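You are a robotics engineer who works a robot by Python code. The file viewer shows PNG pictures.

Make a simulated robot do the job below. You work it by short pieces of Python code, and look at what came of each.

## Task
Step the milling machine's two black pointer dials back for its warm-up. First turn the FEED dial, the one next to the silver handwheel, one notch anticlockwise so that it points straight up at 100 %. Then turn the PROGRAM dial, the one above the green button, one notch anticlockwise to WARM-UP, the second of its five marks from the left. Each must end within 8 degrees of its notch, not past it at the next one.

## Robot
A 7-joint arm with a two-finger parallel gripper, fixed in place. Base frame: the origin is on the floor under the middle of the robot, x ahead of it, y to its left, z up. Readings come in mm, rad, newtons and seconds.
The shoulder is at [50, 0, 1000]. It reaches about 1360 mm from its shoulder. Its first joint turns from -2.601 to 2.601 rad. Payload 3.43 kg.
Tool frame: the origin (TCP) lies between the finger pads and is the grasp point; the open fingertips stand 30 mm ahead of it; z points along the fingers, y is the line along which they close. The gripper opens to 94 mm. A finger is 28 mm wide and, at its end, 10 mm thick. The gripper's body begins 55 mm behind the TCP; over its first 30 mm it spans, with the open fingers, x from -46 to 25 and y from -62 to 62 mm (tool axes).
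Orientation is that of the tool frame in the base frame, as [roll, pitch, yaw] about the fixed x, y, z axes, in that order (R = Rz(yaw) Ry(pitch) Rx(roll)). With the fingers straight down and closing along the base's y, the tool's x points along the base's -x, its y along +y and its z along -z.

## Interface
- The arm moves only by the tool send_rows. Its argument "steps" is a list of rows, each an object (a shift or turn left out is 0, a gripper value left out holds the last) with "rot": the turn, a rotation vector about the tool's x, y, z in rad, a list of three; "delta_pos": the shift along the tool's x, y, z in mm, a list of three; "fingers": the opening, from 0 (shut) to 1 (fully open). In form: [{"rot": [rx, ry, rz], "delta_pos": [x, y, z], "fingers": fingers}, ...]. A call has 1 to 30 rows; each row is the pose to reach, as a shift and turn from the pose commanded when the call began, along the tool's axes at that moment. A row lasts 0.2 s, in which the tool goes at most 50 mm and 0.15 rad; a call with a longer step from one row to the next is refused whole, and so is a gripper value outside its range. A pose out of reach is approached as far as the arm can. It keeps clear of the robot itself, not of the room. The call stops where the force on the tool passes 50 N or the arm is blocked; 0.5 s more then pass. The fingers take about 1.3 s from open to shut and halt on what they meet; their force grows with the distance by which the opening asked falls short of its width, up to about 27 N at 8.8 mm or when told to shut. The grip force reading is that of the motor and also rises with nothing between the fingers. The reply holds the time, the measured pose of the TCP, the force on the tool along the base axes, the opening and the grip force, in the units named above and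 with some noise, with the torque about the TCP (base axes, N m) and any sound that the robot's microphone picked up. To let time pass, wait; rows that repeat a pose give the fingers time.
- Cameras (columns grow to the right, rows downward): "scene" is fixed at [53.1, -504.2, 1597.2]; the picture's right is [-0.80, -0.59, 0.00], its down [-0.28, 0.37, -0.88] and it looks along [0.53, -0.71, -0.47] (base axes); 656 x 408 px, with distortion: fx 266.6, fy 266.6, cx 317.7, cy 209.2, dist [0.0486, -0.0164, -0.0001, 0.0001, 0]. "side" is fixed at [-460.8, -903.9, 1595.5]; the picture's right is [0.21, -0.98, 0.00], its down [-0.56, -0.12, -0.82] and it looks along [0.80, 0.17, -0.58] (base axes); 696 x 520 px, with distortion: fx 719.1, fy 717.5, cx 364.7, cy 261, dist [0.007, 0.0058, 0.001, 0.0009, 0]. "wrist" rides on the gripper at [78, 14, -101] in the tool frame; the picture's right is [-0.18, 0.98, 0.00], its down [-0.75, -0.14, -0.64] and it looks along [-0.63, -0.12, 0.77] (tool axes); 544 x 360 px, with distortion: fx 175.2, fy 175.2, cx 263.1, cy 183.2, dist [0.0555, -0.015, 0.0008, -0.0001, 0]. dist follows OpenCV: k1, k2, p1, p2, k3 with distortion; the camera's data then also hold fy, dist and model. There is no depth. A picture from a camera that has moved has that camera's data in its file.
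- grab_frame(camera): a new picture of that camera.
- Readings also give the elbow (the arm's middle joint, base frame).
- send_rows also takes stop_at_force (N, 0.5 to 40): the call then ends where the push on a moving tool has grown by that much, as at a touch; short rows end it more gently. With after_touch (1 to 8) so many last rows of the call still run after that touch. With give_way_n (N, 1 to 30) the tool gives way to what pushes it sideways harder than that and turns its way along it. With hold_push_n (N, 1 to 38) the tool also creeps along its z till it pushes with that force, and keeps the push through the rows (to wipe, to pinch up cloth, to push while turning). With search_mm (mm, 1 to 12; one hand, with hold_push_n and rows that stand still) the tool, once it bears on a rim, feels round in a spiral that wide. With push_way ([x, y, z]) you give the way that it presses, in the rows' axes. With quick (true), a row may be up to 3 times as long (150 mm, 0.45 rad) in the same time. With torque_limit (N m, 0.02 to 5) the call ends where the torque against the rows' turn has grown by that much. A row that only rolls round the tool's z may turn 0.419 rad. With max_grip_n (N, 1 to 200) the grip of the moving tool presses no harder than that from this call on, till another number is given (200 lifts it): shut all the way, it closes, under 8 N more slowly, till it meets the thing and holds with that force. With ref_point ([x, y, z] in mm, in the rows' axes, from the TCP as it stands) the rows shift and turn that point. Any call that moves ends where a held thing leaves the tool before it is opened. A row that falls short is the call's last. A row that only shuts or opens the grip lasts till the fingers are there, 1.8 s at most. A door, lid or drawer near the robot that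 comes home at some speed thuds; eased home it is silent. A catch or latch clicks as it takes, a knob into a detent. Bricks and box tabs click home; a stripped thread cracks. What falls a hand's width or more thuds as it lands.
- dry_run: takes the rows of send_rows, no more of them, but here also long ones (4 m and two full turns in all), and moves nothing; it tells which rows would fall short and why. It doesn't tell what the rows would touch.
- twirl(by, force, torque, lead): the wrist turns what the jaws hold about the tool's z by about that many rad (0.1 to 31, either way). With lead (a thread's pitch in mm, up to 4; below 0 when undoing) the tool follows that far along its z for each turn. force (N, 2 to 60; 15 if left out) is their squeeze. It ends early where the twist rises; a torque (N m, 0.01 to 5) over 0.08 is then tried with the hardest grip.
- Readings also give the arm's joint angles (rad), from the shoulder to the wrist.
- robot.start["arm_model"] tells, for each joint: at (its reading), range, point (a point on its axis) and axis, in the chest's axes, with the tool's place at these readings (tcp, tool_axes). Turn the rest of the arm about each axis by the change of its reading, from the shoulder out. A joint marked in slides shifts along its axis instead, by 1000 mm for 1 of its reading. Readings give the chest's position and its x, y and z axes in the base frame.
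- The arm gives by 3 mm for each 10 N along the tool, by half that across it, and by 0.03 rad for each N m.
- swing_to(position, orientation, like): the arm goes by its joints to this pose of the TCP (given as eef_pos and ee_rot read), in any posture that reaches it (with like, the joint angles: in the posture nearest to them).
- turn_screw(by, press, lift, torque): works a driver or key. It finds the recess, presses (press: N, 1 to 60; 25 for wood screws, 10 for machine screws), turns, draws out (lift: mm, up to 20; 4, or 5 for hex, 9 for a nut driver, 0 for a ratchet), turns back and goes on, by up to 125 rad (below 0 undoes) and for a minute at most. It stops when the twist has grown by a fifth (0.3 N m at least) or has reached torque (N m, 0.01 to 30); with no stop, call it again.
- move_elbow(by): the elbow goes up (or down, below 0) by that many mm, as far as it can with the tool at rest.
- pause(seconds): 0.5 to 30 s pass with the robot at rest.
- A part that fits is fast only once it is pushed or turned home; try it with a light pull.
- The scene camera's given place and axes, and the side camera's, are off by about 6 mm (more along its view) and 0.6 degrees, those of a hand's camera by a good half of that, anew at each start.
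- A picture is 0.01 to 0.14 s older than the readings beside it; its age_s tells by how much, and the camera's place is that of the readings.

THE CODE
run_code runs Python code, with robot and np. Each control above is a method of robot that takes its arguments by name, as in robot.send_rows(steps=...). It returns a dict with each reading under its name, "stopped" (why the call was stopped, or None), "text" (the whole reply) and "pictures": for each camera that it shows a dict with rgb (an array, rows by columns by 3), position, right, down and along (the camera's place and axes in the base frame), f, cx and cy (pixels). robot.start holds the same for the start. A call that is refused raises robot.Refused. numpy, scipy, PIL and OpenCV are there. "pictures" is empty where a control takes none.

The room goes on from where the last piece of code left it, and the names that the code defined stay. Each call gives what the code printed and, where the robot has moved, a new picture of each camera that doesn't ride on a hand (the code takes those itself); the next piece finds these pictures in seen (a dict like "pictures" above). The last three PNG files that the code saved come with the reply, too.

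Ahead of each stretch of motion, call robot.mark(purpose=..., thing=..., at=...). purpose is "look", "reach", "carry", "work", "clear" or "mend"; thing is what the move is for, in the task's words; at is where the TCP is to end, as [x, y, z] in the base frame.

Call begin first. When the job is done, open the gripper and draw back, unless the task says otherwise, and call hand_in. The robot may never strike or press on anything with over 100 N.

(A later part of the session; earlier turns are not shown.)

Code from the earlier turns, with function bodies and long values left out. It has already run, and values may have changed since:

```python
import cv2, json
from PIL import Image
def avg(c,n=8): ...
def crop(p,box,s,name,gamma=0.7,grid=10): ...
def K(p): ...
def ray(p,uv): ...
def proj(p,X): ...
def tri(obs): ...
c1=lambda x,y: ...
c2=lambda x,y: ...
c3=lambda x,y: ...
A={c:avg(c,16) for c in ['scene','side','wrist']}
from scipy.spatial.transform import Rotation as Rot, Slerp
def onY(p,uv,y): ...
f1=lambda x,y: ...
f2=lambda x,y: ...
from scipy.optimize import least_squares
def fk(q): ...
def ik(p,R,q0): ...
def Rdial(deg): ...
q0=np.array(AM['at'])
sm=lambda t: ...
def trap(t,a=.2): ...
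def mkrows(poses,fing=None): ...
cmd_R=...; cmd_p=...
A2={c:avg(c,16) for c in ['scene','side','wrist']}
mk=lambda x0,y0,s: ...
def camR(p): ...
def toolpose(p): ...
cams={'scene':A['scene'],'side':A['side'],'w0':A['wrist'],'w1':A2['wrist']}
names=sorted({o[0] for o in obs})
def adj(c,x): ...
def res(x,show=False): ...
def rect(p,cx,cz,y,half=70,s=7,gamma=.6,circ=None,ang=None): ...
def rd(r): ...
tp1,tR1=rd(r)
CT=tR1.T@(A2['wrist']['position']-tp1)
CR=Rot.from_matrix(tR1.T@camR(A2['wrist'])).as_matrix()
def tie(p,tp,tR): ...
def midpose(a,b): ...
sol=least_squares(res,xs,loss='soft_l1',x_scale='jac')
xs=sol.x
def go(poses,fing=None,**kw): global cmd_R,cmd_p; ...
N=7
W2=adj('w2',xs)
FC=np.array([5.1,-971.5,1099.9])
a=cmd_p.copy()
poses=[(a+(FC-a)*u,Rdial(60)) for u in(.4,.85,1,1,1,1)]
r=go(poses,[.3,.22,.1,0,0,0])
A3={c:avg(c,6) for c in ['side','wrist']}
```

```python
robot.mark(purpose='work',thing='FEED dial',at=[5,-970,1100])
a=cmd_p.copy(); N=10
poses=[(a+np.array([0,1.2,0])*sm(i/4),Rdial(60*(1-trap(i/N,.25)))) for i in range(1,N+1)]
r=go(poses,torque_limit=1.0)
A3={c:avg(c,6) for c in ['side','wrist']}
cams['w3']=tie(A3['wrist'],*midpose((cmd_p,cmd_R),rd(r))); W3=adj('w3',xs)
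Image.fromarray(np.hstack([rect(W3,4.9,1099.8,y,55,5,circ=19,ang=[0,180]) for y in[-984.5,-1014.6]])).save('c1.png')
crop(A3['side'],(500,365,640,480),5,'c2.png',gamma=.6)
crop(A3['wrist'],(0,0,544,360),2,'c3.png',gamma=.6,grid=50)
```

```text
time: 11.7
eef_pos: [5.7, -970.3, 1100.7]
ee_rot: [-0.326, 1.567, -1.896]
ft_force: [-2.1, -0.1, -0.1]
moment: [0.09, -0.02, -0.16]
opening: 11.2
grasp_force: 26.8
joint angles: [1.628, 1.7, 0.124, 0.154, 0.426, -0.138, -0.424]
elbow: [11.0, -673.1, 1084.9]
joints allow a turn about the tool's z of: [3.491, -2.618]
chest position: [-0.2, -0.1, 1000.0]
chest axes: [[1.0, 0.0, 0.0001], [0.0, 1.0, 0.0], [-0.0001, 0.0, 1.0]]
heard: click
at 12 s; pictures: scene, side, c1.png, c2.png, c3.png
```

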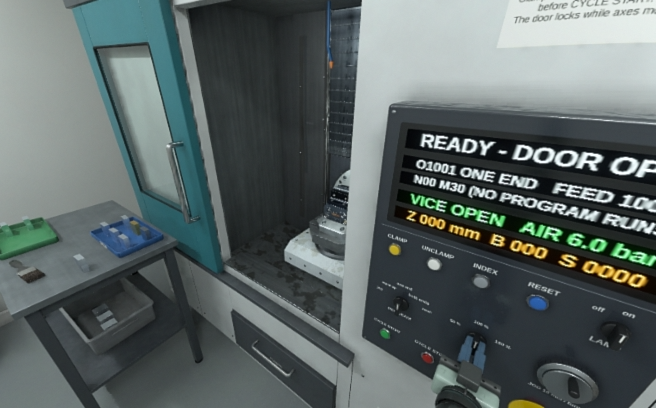

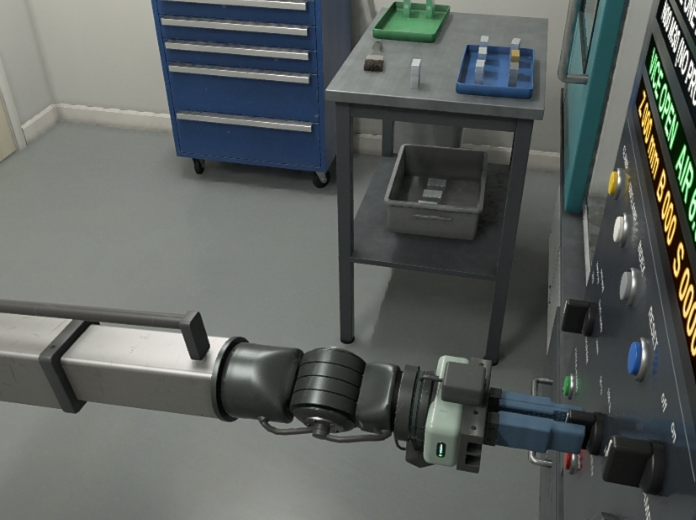

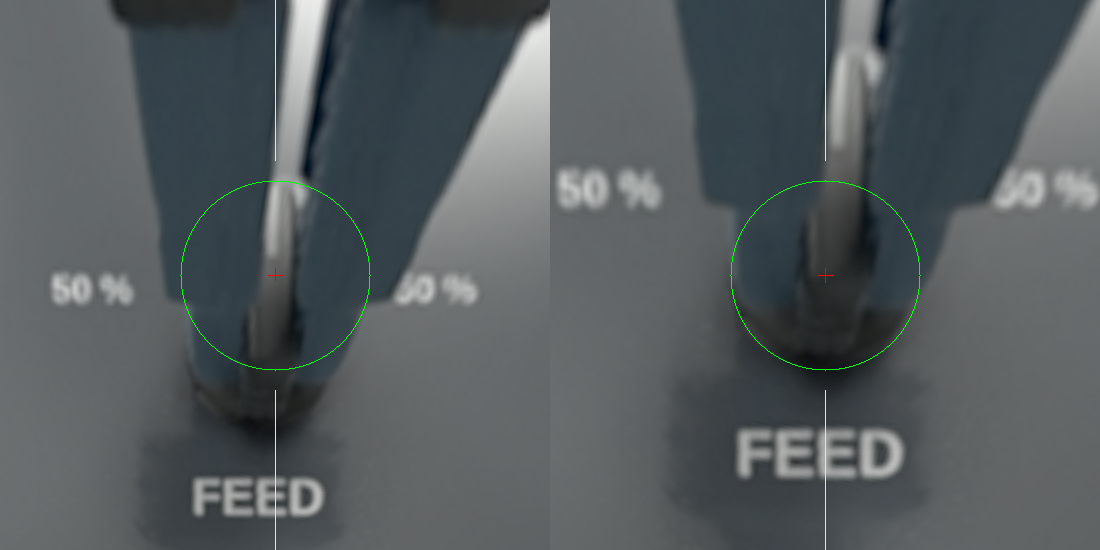

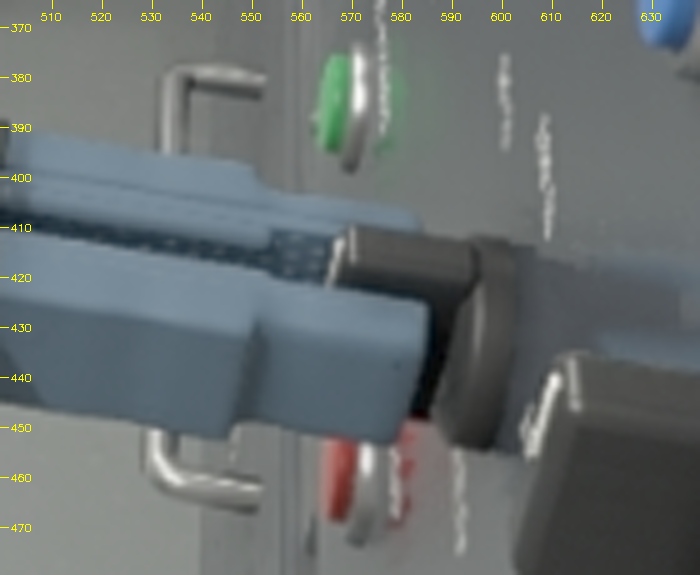

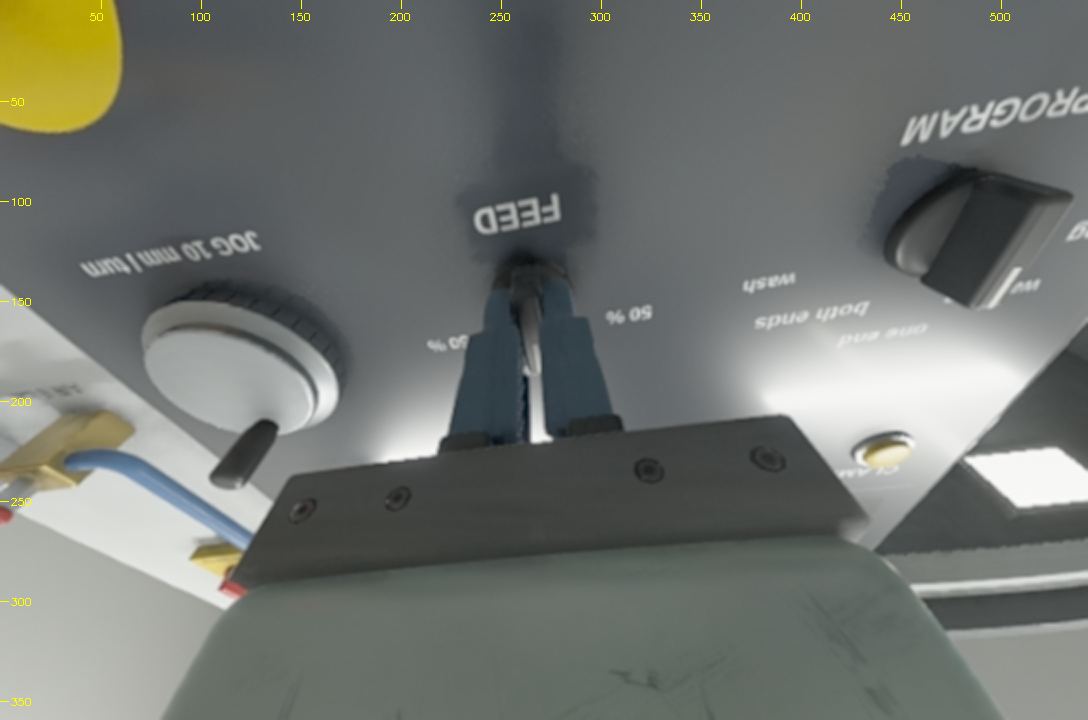

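```python
robot.mark(purpose='clear',thing='FEED dial',at=[5,-940,1100])
r=go([(cmd_p.copy(),Rdial(0))],[.35])
A3={c:avg(c,10) for c in ['side','wrist']}
cams['w4']=tie(A3['wrist'],*midpose((cmd_p,cmd_R),rd(r))); W4=adj('w4',xs)
Image.fromarray(np.hstack([rect(W4,4.9,1099.8,-984.5,35,8,circ=19,ang=[0,180]),rect(W4,164.4,1100.2,-984.5,35,8,circ=19,ang=[0,180])])).save('c1.png')
crop(A3['side'],(500,365,640,480),5,'c2.png',gamma=.6)
```

```text
time: 12.4
eef_pos: [5.8, -970.3, 1100.8]
ee_rot: [-0.469, 1.567, -2.041]
ft_force: [-0.6, 0.0, 0.3]
mean force: [-0.79, -0.08, -0.28]
moment: [-0.01, 0.02, 0.01]
opening: 32.8
grasp_force: 0.0
joint angles: [1.628, 1.7, 0.124, 0.154, 0.426, -0.138, -0.424]
elbow: [12.8, -672.8, 1089.7]
joints allow a turn about the tool's z of: [3.491, -2.618]
chest position: [-0.2, -0.1, 1000.0]
chest axes: [[1.0, 0.0, 0.0], [0.0, 1.0, 0.0], [0.0, 0.0, 1.0]]
at 12 s; pictures: scene, side, c1.png, c2.png
```

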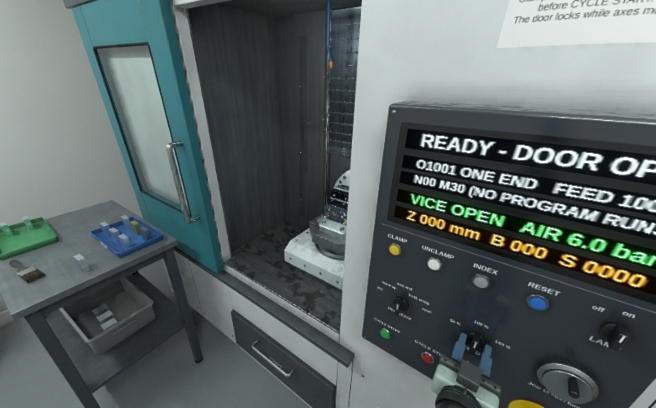

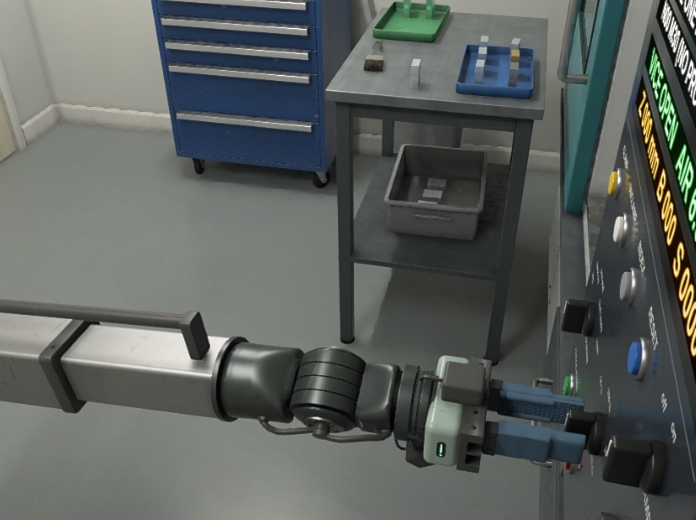

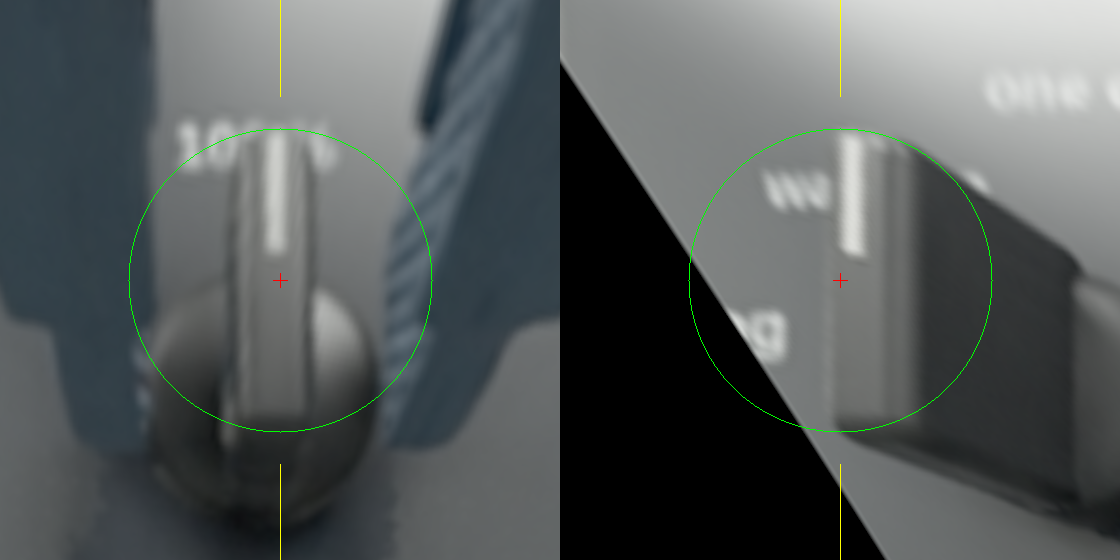

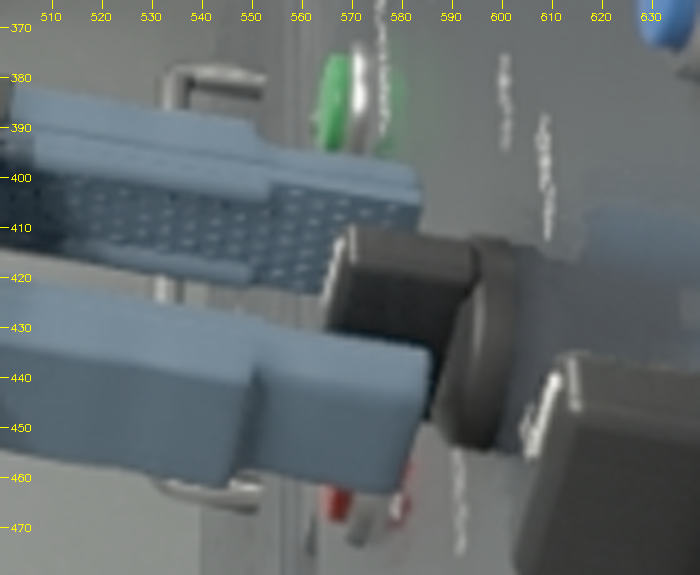

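```python
PC=np.array([164.8,-970.5,1099.9]); a=cmd_p.copy(); N=17; poses=[]
for i in range(1,N+1):
    t=i/N; p=a+(PC-a)*sm((t-.15)/.66); p[1]+=36*(sm(t/.26)-sm((t-.68)/.32)); poses.append((p,Rdial(0)))
    if p[1]-30<-980: assert min(abs(p[0]-a[0]),abs(p[0]-PC[0]))<2
print(np.array([p for p,_ in poses]).round(0)[:,:2].tolist())
d=robot.dry_run(steps=mkrows(poses))['text'];print(d); assert 'every row' in d
robot.mark(purpose='reach',thing='PROGRAM dial',at=PC.tolist())
r=go(poses)
A3={c:avg(c,10) for c in ['side','wrist']}
cams['w5']=tie(A3['wrist'],*midpose((cmd_p,cmd_R),rd(r))); W5=adj('w5',xs)
Image.fromarray(np.hstack([rect(W5,164.8,1099.9,-984.5,35,8,circ=19,ang=[0,180]),rect(W5,164.8,1099.9,-1014.6,70,4,circ=19,ang=[-80,-40,0,40,80])])).save('c1.png')
crop(A3['side'],(500,255,640,370),5,'c2.png',gamma=.6)
```

```text
[[5.0, -966.0], [5.0, -955.0], [6.0, -943.0], [12.0, -935.0], [25.0, -934.0], [41.0, -934.0], [61.0, -934.0], [82.0, -934.0], [103.0, -934.0], [123.0, -934.0], [140.0, -934.0], [154.0, -935.0], [163.0, -941.0], [165.0, -950.0], [165.0, -959.0], [165.0, -967.0], [165.0, -970.0]]
every row is in reach
time: 16.1
eef_pos: [164.7, -970.4, 1099.8]
ee_rot: [-0.419, 1.568, -1.988]
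ft_force: [0.5, 0.7, -0.1]
moment: [0.0, -0.02, 0.02]
opening: 32.8
grasp_force: 0.0
joint angles: [1.424, 1.698, 0.129, 0.157, -0.878, -0.194, 0.867]
elbow: [150.0, -670.5, 1088.2]
joints allow a turn about the tool's z of: [2.094, -3.84]
chest position: [-0.2, -0.1, 1000.0]
chest axes: [[1.0, 0.0, 0.0], [0.0, 1.0, 0.0], [0.0, 0.0, 1.0]]
at 16 s; pictures: scene, side, c1.png, c2.png
```

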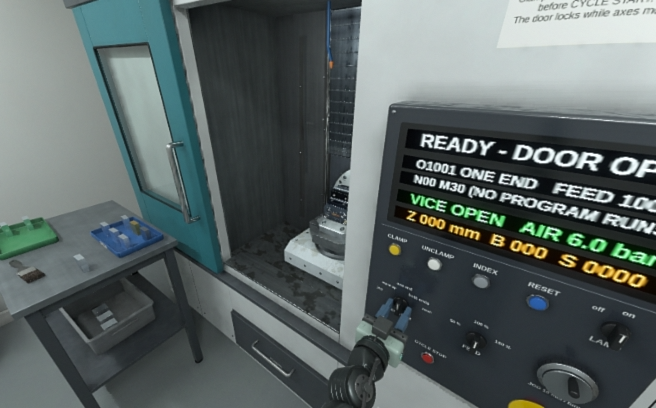

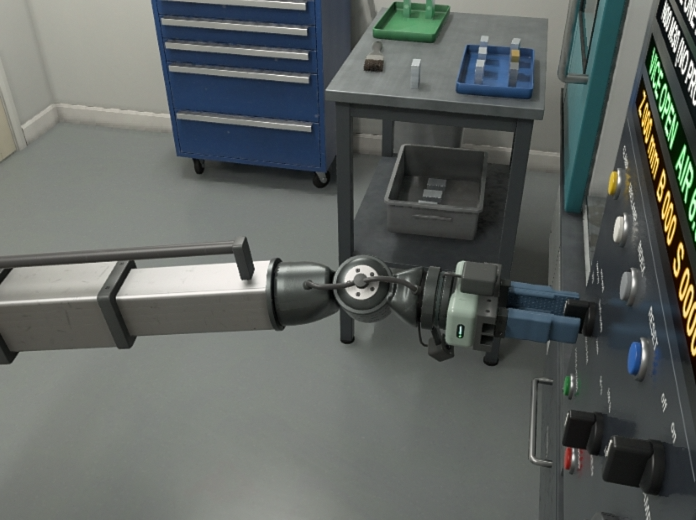

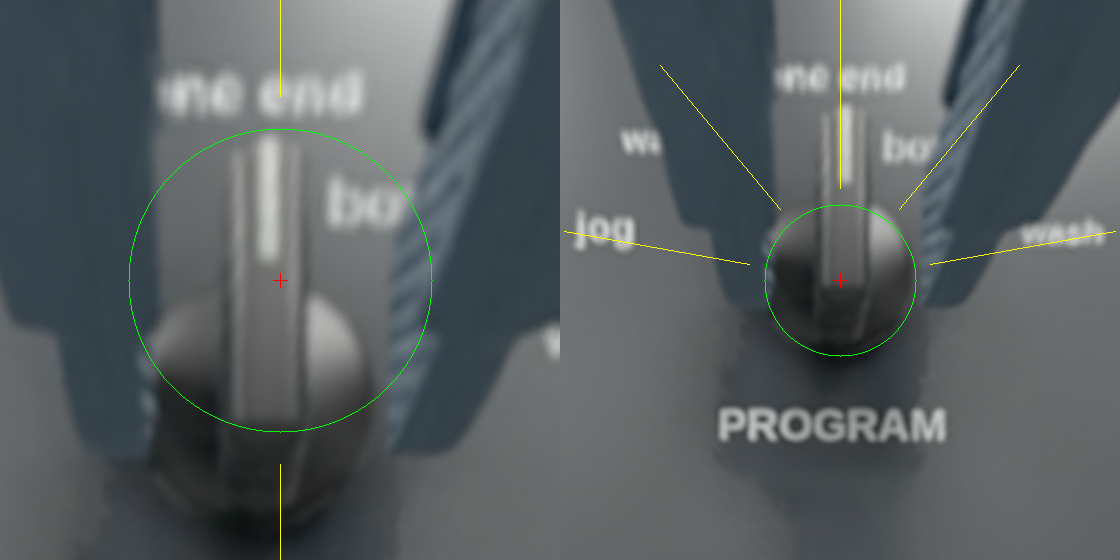

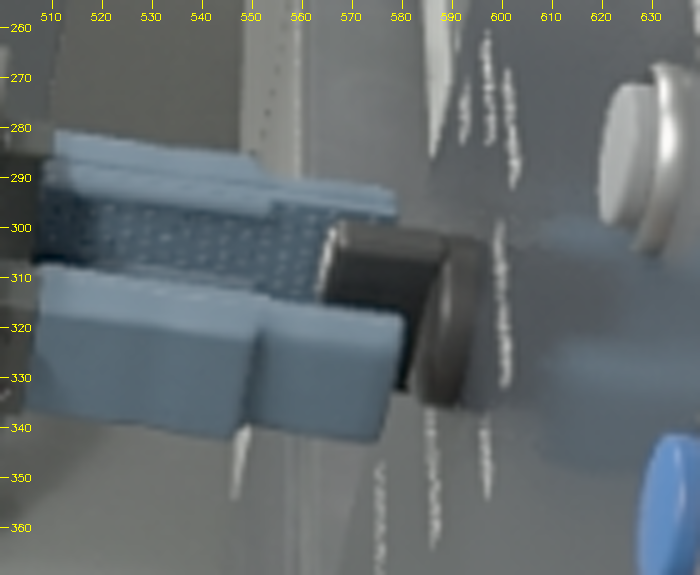

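```python
PC=np.array([165.9,-970.5,1099.6])
r=go([(PC,Rdial(0))]*4,[.2,0,0,0])
assert not r['stopped'] and 8<r['opening']<14 and np.linalg.norm(r['ft_force'])<10
robot.mark(purpose='work',thing='PROGRAM dial',at=PC.tolist())
N=7
r=go([(PC,Rdial(-35.5*trap(i/N,.25))) for i in range(1,N+1)],torque_limit=1.0)
A3={c:avg(c,6) for c in ['scene','wrist']}
cams['w6']=tie(A3['wrist'],*midpose((cmd_p,cmd_R),rd(r))); W6=adj('w6',xs)
Image.fromarray(np.hstack([rect(W6,165.9,1099.6,-984.5,35,8,circ=19,ang=[-35,145]),rect(W6,165.9,1099.6,-1014.6,70,4,circ=19,ang=[-70,-35,0,35,70])])).save('c1.png')
crop(A3['scene'],(360,120,656,380),3,'c2.png',gamma=.7,grid=50)
```

```text
time: 17.4
eef_pos: [165.5, -969.8, 1100.2]
ee_rot: [-0.428, 1.567, -1.997]
ft_force: [0.1, 0.3, 0.5]
mean force: [-0.63, -0.1, 0.24]
moment: [-0.13, 0.01, 0.01]
opening: 10.9
grasp_force: 26.9
joint angles: [1.422, 1.696, 0.129, 0.157, -0.887, -0.192, 0.874]
elbow: [151.1, -670.5, 1086.8]
joints allow a turn about the tool's z of: [2.094, -3.84]
chest position: [-0.2, -0.1, 1000.0]
chest axes: [[1.0, 0.0, 0.0], [0.0, 1.0, 0.0], [0.0, 0.0, 1.0]]
time: 19.1
eef_pos: [164.8, -970.5, 1099.8]
ee_rot: [-1.573, 0.949, 3.14]
ft_force: [-3.1, 0.3, -0.6]
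moment: [-0.17, -0.01, 0.07]
opening: 10.9
grasp_force: 27.3
joint angles: [1.422, 1.698, 0.129, 0.155, -0.862, -0.195, 0.232]
elbow: [148.5, -671.9, 1088.2]
joints allow a turn about the tool's z of: [2.793, -3.316]
chest position: [-0.3, -0.2, 1000.0]
chest axes: [[1.0, 0.0, 0.0001], [0.0, 1.0, 0.0001], [-0.0001, -0.0001, 1.0]]
heard: click
at 19 s; pictures: scene, side, c1.png, c2.png
```

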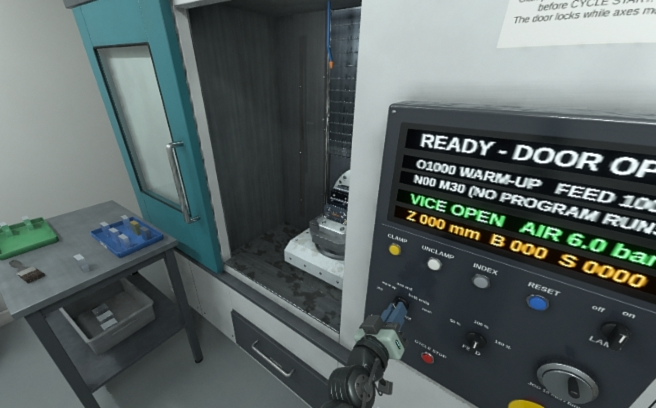

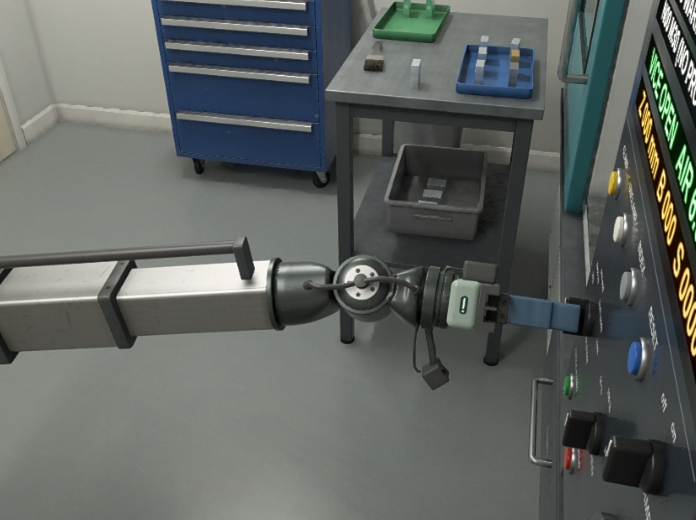

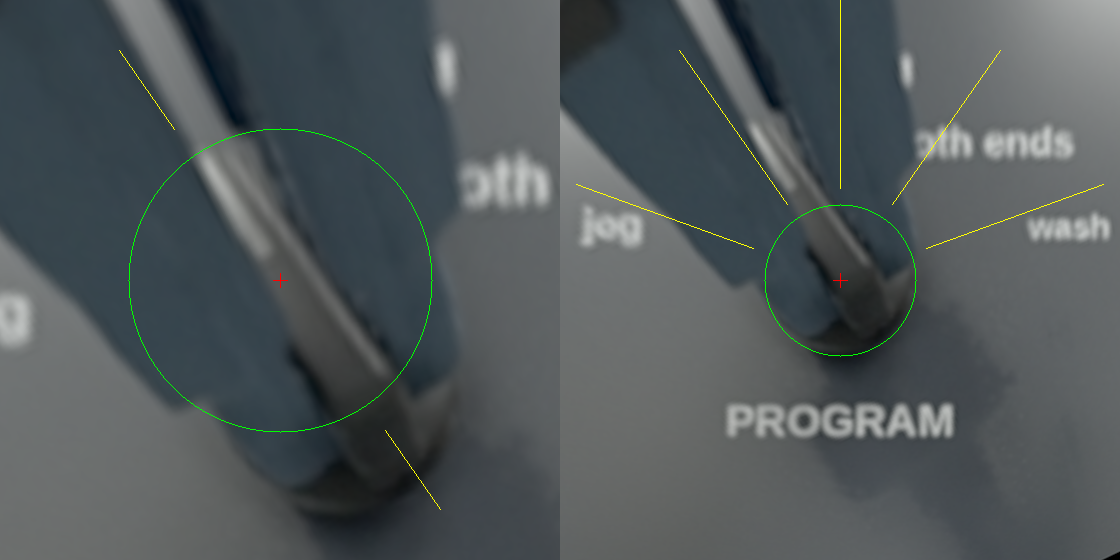

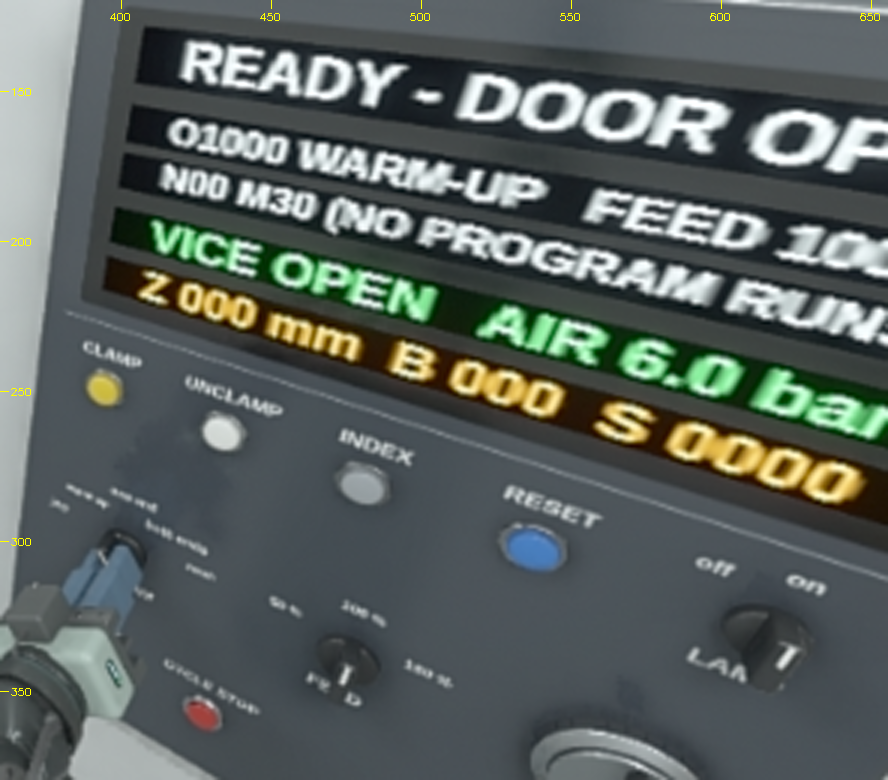

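```python
a=cmd_p.copy(); Rr=cmd_R.copy(); E=a+[0,115,0]
robot.mark(purpose='clear',thing='PROGRAM dial',at=E.tolist())
N=8
r=go([(a,Rr)]+[(a+(E-a)*sm(i/N),Rr) for i in range(1,N+1)],[.35]+[.35+.65*sm(i/N) for i in range(1,N+1)])
A4={c:avg(c,10) for c in ['scene','side','wrist']}
cams['w7']=tie(A4['wrist'],*midpose((cmd_p,cmd_R),rd(r))); W7=adj('w7',xs); S7=adj(('scene',A4['scene']),xs)
Image.fromarray(np.hstack([rect(W7,165.5,1099.8,-984.5,35,7,circ=19,ang=[-35,145]),rect(S7,164.5,1100,-984.5,35,7,circ=19,ang=[-35,145]),rect(S7,5,1099.8,-984.5,35,7,circ=19,ang=[0,180])])).save('c1.png')
crop(A4['wrist'],(0,0,544,360),2,'c3.png',gamma=.7,grid=50)
def pointer(p,cx,cz):
    g=rect(p,cx,cz,-984.5,22,8,gamma=1).min(2).astype(float); n=g.shape[0]; v,u=(np.mgrid[:n,:n]+.5)/8-22
    m=np.hypot(u,v)<19; b=((g>(np.median(g[m])+g[m].max())/2)&m).astype(np.uint8)
    k,l,st,_=cv2.connectedComponentsWithStats(b); b=l==1+np.argmax(st[1:,4])
    Q=np.stack([u[b],-v[b]],1); c=Q.mean(0); d=np.linalg.svd(Q-c,full_matrices=False)[2][0]; d*=np.sign(d@c)
    return np.degrees(np.arctan2(*d)).round(1),np.degrees(np.arctan2(*c)).round(1)
print('PROGRAM',pointer(W7,165.5,1099.8),'FEED',pointer(W4,5.5,1099.8),pointer(S7,5,1099.8))
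```

```text
time: 21.8
eef_pos: [165.2, -854.4, 1099.3]
ee_rot: [-1.573, 0.948, 3.141]
ft_force: [-0.5, 0.6, -0.8]
moment: [0.0, -0.02, 0.0]
opening: 94.2
grasp_force: 0.0
joint angles: [1.396, 1.719, 0.073, 0.099, -0.866, -0.229, 0.23]
elbow: [148.4, -556.5, 1085.8]
joints allow a turn about the tool's z of: [2.793, -3.316]
chest position: [-0.2, -0.1, 1000.0]
chest axes: [[1.0, 0.0, 0.0], [0.0, 1.0, 0.0], [0.0, 0.0, 1.0]]
PROGRAM (np.float64(-36.1), np.float64(-30.3)) FEED (np.float64(0.6), np.float64(0.7)) (np.float64(0.4), np.float64(0.5))
at 22 s; pictures: scene, side, c1.png, c3.png
```

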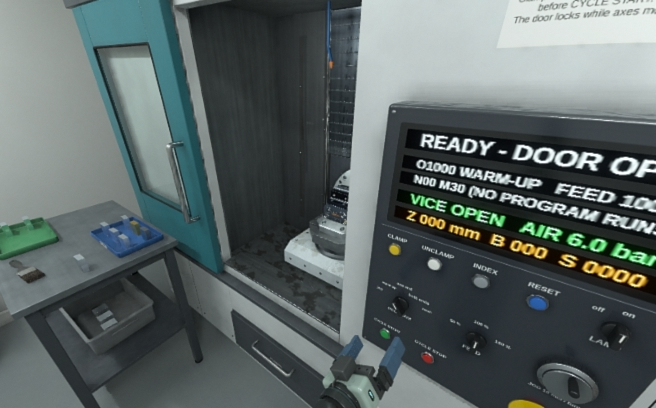

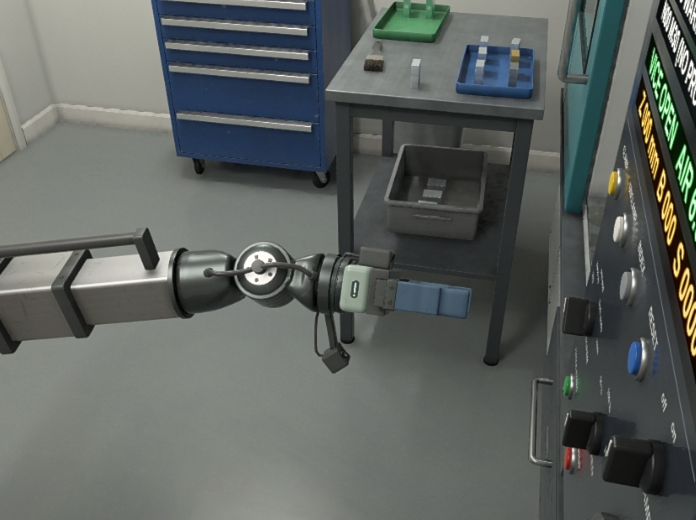

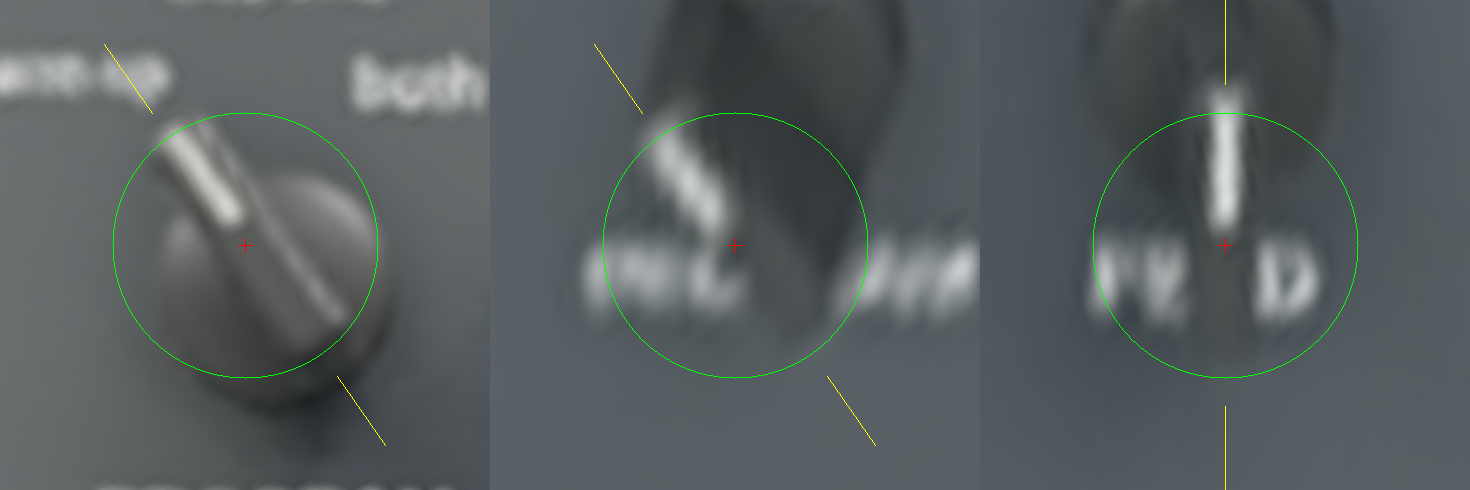

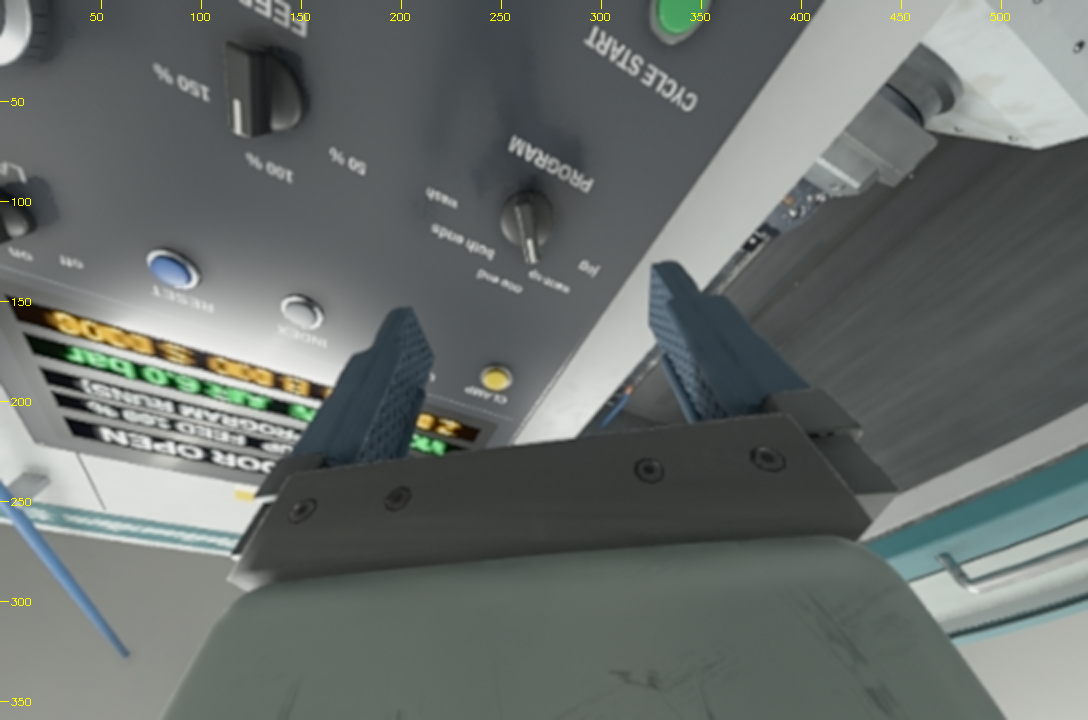

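Request:
hand_in()

```text
Handed in.
```

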